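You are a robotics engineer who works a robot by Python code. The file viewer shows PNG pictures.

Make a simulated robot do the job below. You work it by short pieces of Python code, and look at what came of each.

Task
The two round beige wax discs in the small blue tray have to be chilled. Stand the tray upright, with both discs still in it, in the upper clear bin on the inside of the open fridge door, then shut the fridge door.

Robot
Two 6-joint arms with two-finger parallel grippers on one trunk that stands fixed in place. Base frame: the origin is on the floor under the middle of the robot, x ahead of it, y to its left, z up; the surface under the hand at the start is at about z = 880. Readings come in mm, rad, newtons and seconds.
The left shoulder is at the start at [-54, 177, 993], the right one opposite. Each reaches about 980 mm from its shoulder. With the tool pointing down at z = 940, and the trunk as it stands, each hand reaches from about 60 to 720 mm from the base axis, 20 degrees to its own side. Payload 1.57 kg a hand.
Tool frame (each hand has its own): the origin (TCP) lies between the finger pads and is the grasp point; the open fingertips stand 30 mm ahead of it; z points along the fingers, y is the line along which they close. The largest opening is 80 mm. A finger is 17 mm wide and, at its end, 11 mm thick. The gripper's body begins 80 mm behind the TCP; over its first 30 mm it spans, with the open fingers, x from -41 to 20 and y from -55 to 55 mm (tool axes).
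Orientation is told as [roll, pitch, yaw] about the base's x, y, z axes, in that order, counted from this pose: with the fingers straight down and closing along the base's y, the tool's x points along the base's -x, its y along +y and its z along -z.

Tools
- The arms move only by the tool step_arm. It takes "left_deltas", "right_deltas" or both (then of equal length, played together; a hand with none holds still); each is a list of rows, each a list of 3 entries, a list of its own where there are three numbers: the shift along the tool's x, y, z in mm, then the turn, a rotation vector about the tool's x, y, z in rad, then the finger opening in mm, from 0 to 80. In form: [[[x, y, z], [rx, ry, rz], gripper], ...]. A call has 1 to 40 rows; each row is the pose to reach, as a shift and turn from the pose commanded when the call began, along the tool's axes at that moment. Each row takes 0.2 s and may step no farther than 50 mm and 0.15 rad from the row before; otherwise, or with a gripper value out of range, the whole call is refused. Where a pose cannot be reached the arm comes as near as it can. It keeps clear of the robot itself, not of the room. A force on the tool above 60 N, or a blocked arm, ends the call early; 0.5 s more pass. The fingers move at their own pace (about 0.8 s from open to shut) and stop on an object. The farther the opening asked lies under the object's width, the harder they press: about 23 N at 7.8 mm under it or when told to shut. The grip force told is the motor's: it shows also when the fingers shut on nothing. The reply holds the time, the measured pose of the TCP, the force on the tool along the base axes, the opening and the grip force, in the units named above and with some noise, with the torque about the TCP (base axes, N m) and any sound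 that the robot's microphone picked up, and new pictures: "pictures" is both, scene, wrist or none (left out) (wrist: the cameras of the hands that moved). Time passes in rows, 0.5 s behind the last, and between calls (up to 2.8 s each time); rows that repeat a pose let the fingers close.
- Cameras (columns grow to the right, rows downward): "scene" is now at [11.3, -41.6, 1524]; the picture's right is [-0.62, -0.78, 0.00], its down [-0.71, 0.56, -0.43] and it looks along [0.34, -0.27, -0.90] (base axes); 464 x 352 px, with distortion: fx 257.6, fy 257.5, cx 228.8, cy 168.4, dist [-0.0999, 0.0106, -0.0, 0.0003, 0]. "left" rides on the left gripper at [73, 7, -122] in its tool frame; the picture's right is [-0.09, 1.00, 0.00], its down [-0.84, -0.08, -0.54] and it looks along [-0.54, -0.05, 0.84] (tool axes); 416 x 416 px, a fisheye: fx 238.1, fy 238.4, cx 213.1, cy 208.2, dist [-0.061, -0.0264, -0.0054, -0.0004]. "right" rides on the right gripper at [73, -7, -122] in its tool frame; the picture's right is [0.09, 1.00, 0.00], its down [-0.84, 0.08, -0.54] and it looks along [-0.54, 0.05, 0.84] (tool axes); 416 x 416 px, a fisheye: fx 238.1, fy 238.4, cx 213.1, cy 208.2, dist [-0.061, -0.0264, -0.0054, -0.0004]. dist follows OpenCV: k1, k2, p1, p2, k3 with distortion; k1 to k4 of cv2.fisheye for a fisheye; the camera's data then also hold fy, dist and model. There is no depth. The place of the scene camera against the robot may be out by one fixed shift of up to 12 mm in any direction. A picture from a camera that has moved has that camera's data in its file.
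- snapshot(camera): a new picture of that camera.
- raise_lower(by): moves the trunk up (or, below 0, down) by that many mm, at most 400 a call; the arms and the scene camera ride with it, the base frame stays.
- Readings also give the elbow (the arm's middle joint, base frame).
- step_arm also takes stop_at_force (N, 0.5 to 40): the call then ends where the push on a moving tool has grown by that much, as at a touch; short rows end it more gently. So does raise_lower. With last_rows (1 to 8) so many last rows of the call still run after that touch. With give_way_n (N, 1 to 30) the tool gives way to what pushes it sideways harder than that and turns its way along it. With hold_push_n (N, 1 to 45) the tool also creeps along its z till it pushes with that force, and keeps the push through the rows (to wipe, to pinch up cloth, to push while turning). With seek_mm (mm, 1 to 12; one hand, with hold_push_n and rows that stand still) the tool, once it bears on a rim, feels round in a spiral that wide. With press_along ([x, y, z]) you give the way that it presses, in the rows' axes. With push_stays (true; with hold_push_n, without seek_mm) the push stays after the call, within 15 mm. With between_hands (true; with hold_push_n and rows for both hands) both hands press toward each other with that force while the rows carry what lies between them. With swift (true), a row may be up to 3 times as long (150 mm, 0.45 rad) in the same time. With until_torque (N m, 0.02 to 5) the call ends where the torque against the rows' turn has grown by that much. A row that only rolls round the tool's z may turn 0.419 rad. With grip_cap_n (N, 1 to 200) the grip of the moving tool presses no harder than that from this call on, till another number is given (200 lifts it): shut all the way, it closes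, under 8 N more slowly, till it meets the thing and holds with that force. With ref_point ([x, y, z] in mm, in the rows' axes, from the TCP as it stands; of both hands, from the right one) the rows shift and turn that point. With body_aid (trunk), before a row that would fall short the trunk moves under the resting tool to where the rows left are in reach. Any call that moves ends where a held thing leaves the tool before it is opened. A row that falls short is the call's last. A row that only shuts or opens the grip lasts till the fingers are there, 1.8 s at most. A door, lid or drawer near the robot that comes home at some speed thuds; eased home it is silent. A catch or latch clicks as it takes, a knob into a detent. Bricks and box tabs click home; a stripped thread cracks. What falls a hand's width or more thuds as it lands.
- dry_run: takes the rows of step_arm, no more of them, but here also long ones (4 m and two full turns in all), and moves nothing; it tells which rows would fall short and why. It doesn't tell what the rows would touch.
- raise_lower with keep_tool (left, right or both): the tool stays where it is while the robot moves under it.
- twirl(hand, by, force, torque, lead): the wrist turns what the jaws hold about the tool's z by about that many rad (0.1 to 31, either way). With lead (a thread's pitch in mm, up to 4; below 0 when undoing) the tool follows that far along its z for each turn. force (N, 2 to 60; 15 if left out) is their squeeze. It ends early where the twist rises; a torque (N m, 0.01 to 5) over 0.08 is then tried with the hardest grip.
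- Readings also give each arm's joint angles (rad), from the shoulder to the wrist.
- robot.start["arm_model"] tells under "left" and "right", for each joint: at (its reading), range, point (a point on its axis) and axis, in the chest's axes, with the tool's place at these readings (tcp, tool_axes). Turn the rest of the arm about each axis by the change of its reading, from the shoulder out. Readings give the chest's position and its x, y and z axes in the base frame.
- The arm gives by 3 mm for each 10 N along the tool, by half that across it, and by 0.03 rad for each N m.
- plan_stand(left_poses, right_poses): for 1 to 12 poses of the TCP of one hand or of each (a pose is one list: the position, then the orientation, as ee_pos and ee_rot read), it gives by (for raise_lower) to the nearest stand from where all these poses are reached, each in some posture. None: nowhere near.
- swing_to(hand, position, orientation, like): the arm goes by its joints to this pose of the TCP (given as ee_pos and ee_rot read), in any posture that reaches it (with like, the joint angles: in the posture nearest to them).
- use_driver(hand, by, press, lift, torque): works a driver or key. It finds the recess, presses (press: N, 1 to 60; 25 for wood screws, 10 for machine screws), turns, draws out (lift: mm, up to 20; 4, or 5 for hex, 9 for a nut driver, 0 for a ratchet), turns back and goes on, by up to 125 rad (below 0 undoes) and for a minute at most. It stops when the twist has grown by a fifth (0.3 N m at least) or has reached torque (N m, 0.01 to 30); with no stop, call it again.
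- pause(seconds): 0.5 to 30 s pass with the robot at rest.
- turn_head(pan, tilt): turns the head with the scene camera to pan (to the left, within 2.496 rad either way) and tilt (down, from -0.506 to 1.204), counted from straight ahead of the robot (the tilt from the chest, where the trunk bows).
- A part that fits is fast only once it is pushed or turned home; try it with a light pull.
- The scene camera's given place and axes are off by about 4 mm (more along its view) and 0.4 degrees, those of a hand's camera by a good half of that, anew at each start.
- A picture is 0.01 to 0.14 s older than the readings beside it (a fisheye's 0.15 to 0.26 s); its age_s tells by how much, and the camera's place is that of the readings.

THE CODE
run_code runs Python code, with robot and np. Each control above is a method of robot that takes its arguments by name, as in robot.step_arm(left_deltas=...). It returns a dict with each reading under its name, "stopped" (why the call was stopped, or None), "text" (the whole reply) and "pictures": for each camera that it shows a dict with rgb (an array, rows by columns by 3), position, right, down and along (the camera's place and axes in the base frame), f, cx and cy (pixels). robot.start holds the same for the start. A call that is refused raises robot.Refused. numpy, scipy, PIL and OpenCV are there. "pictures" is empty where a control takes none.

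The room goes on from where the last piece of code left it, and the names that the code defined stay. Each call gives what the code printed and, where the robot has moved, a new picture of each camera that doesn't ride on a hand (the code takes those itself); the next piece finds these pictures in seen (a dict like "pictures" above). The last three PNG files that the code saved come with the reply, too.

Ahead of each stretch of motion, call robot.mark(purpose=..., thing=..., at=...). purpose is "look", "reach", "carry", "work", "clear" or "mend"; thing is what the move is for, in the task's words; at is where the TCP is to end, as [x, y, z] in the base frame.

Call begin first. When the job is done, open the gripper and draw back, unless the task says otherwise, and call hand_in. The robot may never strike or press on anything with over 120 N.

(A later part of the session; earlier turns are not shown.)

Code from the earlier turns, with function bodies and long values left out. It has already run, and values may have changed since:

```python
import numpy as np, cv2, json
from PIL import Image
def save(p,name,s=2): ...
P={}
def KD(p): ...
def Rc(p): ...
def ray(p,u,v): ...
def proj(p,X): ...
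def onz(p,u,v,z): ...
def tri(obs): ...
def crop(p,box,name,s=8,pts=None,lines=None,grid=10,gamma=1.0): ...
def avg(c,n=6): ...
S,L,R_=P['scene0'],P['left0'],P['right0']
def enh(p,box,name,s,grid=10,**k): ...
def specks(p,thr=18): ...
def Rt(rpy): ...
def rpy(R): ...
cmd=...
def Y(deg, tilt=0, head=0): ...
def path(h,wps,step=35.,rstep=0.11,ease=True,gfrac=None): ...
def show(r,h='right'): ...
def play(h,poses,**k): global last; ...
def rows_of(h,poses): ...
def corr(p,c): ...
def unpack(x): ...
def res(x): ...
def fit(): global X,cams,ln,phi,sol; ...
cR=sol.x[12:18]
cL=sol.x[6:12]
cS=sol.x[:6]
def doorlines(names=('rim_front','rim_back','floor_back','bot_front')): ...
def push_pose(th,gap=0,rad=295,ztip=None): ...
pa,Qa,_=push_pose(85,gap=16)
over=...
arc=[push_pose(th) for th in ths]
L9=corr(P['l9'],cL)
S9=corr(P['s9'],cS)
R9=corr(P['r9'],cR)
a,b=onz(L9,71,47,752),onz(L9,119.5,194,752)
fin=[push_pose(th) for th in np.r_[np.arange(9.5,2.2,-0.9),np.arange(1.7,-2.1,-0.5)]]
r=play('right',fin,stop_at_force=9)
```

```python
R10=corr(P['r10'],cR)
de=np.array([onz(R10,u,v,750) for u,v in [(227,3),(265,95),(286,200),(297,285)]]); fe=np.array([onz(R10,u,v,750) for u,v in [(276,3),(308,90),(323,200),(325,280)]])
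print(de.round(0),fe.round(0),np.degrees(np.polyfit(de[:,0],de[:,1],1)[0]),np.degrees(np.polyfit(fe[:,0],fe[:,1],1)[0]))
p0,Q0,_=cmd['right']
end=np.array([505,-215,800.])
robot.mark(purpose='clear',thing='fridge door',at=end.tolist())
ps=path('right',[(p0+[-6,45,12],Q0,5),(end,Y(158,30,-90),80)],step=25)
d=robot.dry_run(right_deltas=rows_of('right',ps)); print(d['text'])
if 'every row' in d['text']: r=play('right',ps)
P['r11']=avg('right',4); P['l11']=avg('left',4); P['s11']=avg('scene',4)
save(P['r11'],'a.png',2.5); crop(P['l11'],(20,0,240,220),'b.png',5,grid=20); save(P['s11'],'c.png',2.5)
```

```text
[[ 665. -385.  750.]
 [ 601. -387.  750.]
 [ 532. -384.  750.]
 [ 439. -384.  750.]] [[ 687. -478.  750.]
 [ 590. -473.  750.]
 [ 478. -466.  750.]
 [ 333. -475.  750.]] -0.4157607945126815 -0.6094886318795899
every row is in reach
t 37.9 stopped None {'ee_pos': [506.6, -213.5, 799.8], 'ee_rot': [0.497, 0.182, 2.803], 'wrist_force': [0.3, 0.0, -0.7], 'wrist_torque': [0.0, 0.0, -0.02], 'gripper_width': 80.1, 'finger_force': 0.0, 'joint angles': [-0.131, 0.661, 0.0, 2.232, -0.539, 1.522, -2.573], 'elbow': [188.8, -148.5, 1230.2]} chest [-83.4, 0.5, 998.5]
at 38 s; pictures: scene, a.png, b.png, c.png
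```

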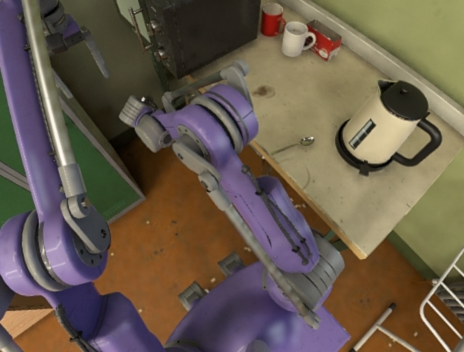

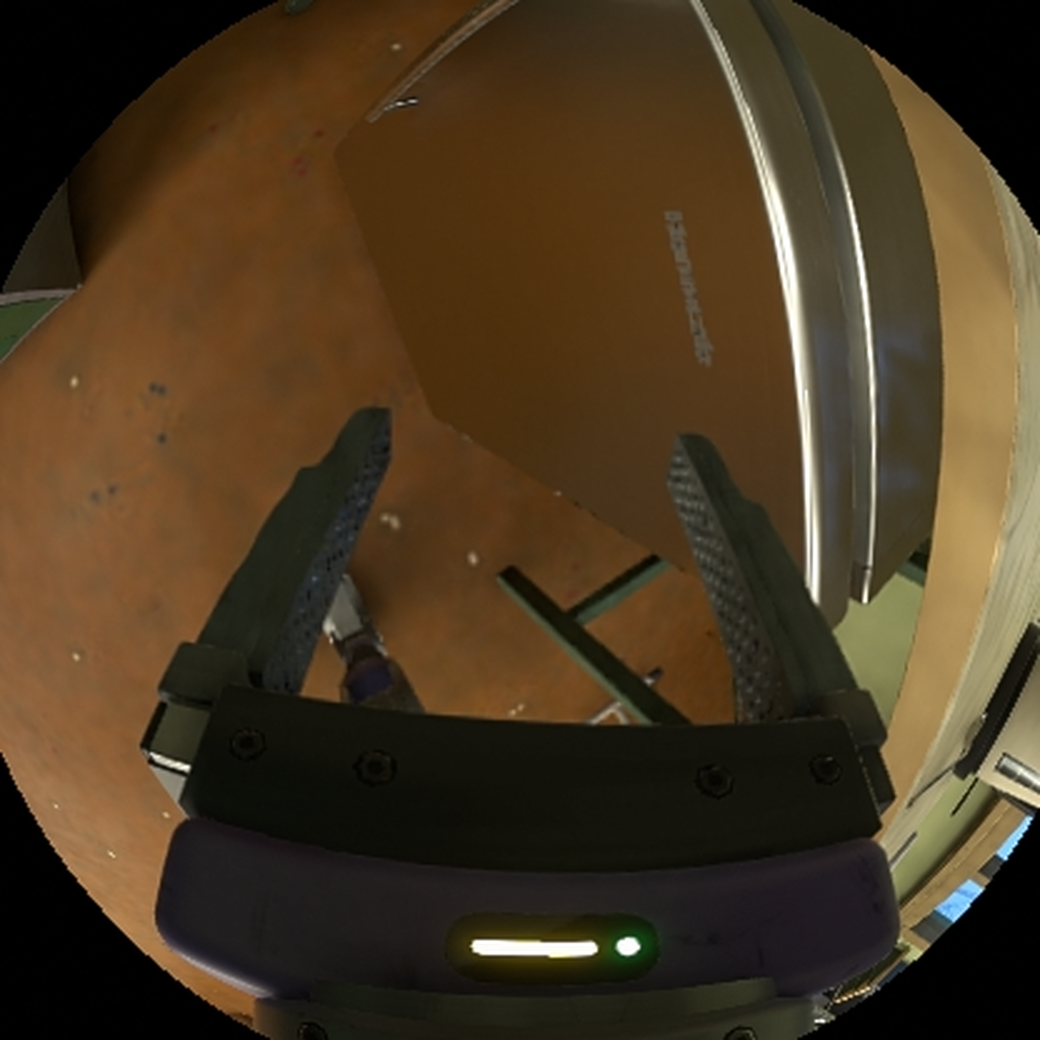

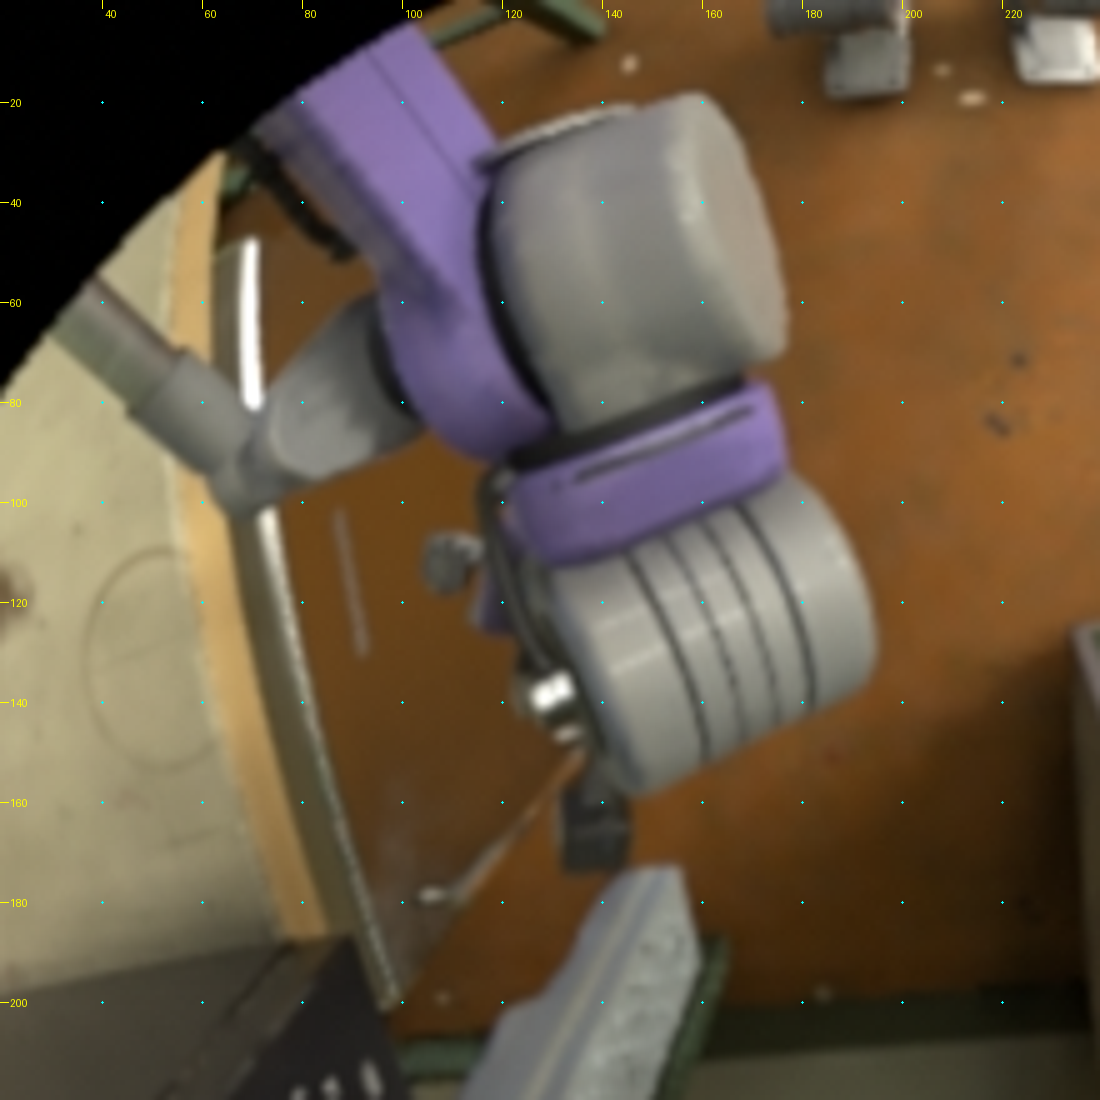

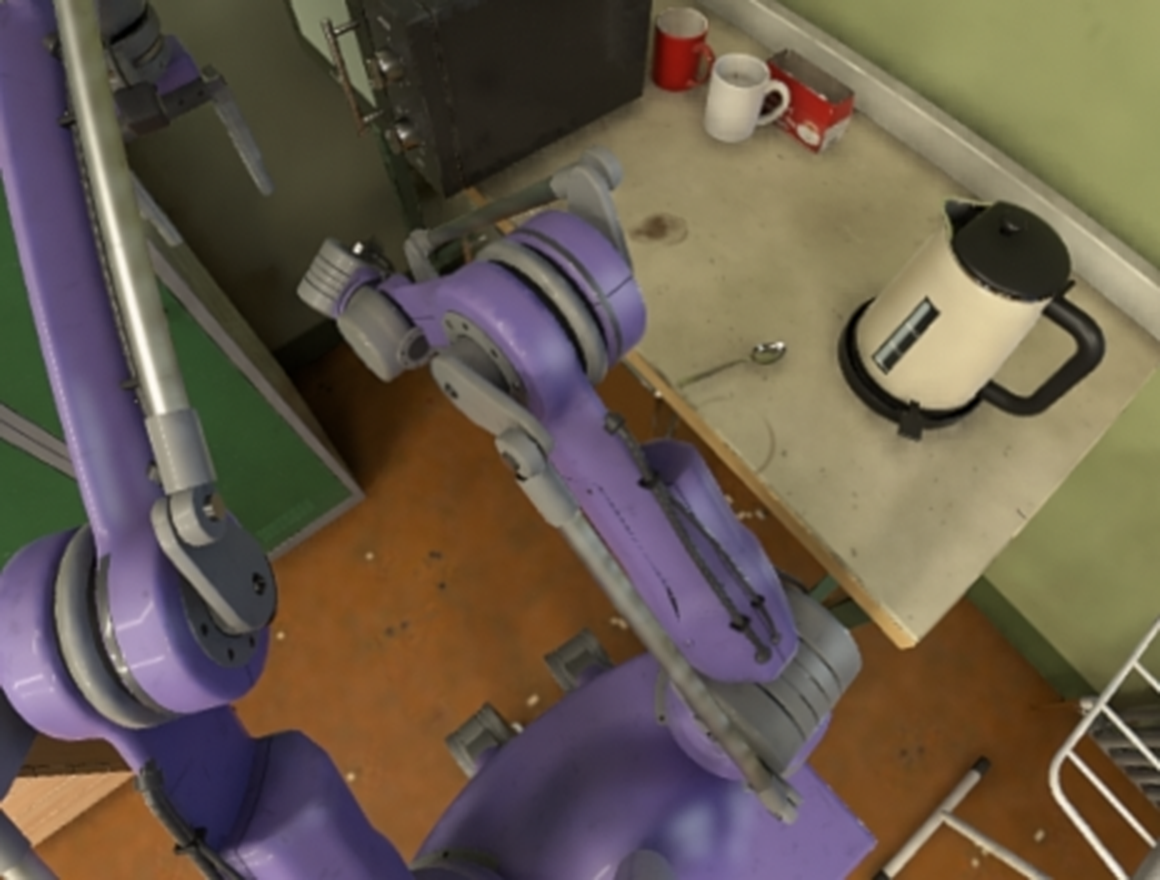

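```python
def pair(a,b,box,s,name,g=0.6):
    ims=[Image.fromarray((255*(p['rgb']/255.)**g).astype(np.uint8)).crop(box) for p in (a,b)]
    w,h=ims[0].size; o=Image.new('RGB',(2*w*s,h*s))
    for i,im in enumerate(ims): o.paste(im.resize((w*s,h*s),Image.BICUBIC),(i*w*s,0))
    o.save(name)
pair(S,P['s11'],(100,0,200,100),7,'a.png')
pair(L,P['l11'],(0,170,150,360),5,'b.png')
pair(P['s9'],P['s11'],(100,0,200,100),7,'c.png')
```

```text
at 38 s; pictures: a.png, b.png, c.png
```

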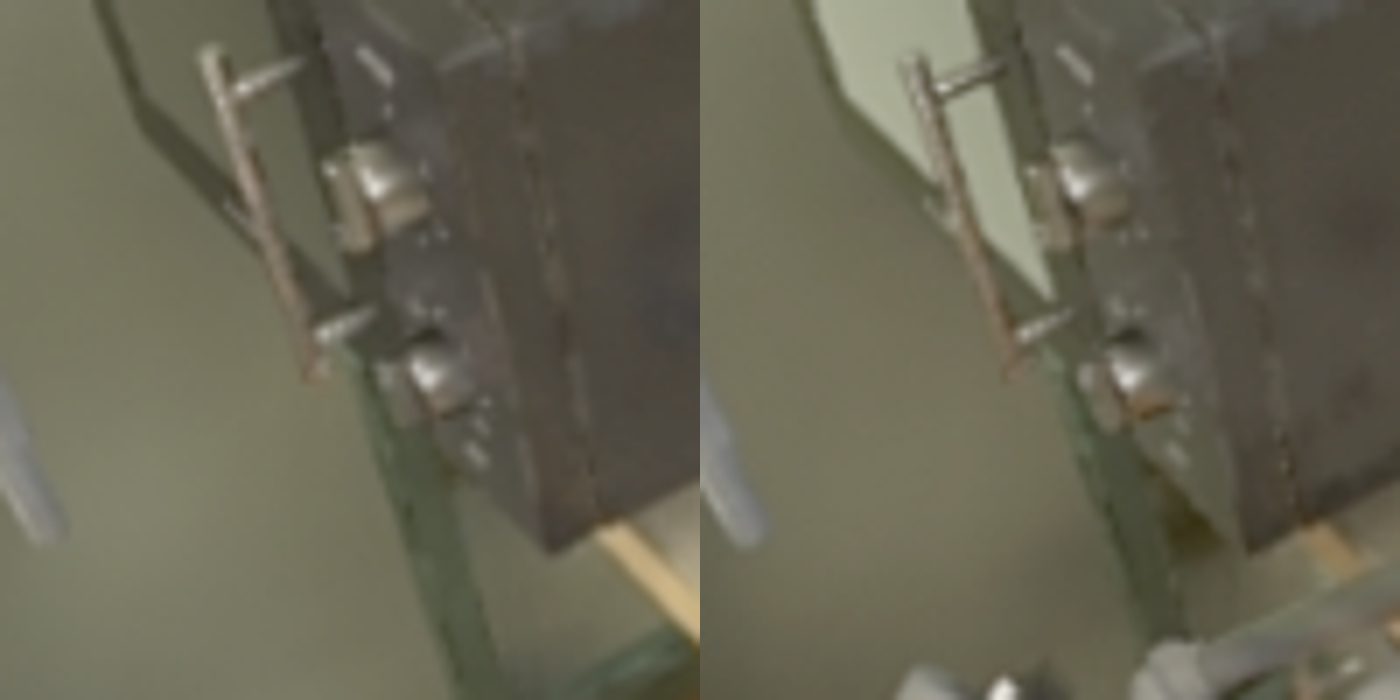

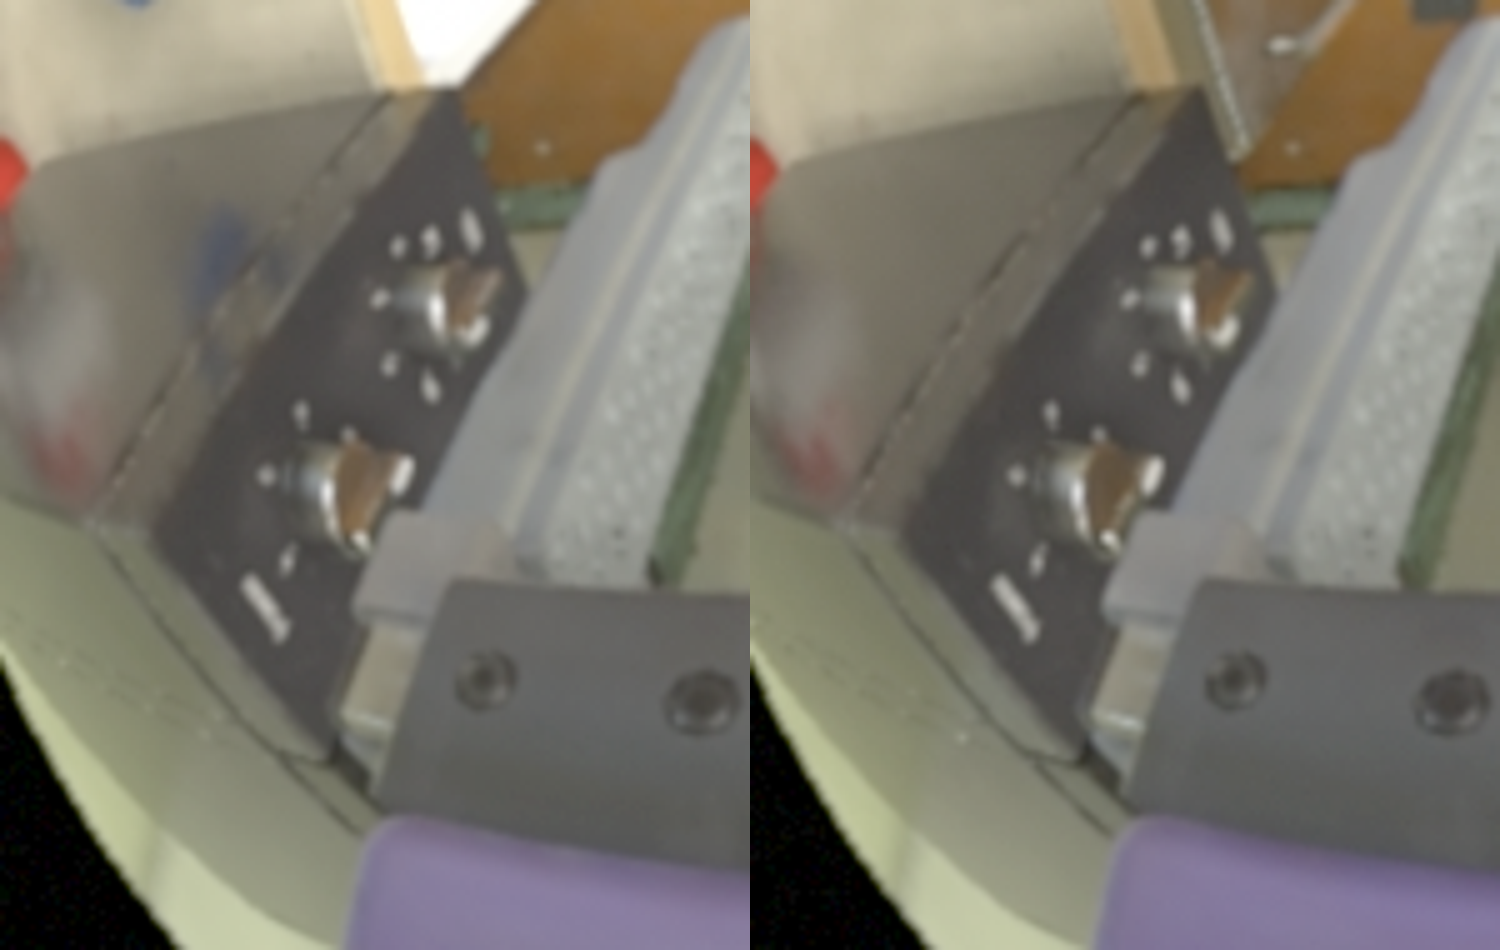

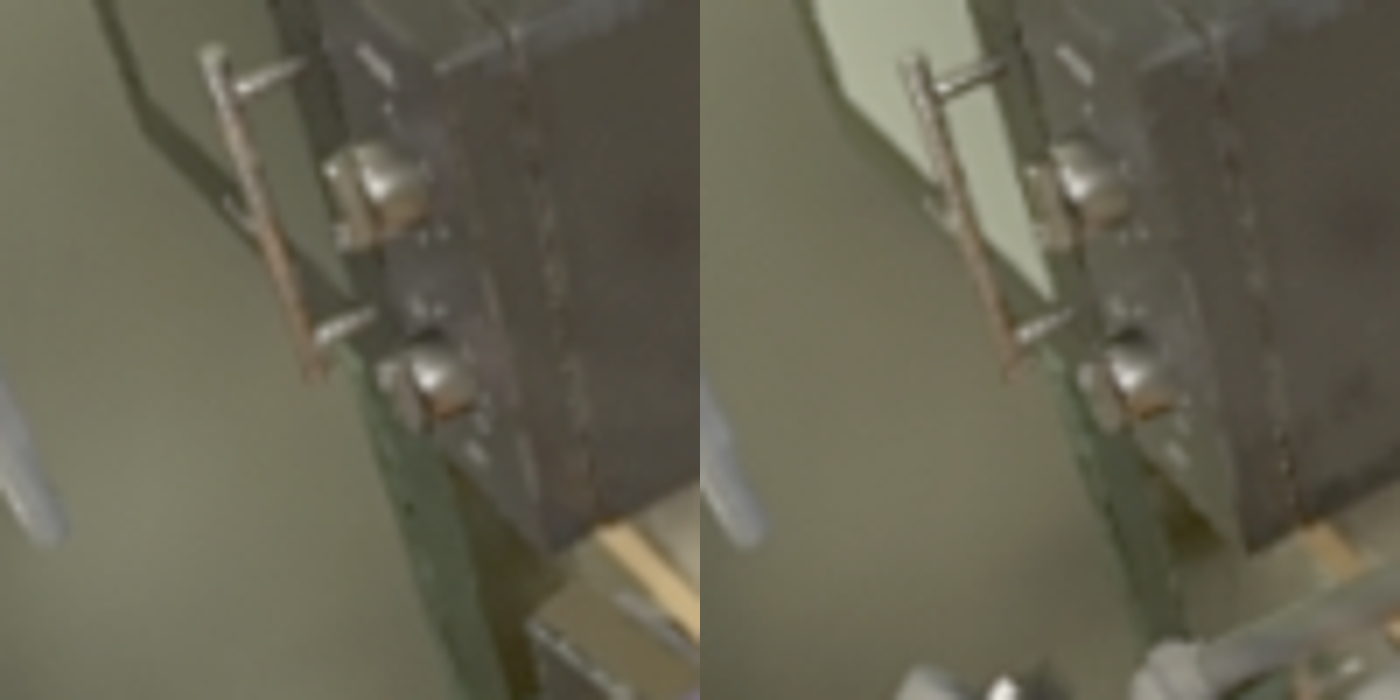

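Request:
hand_in()

```text
Handed in.
```

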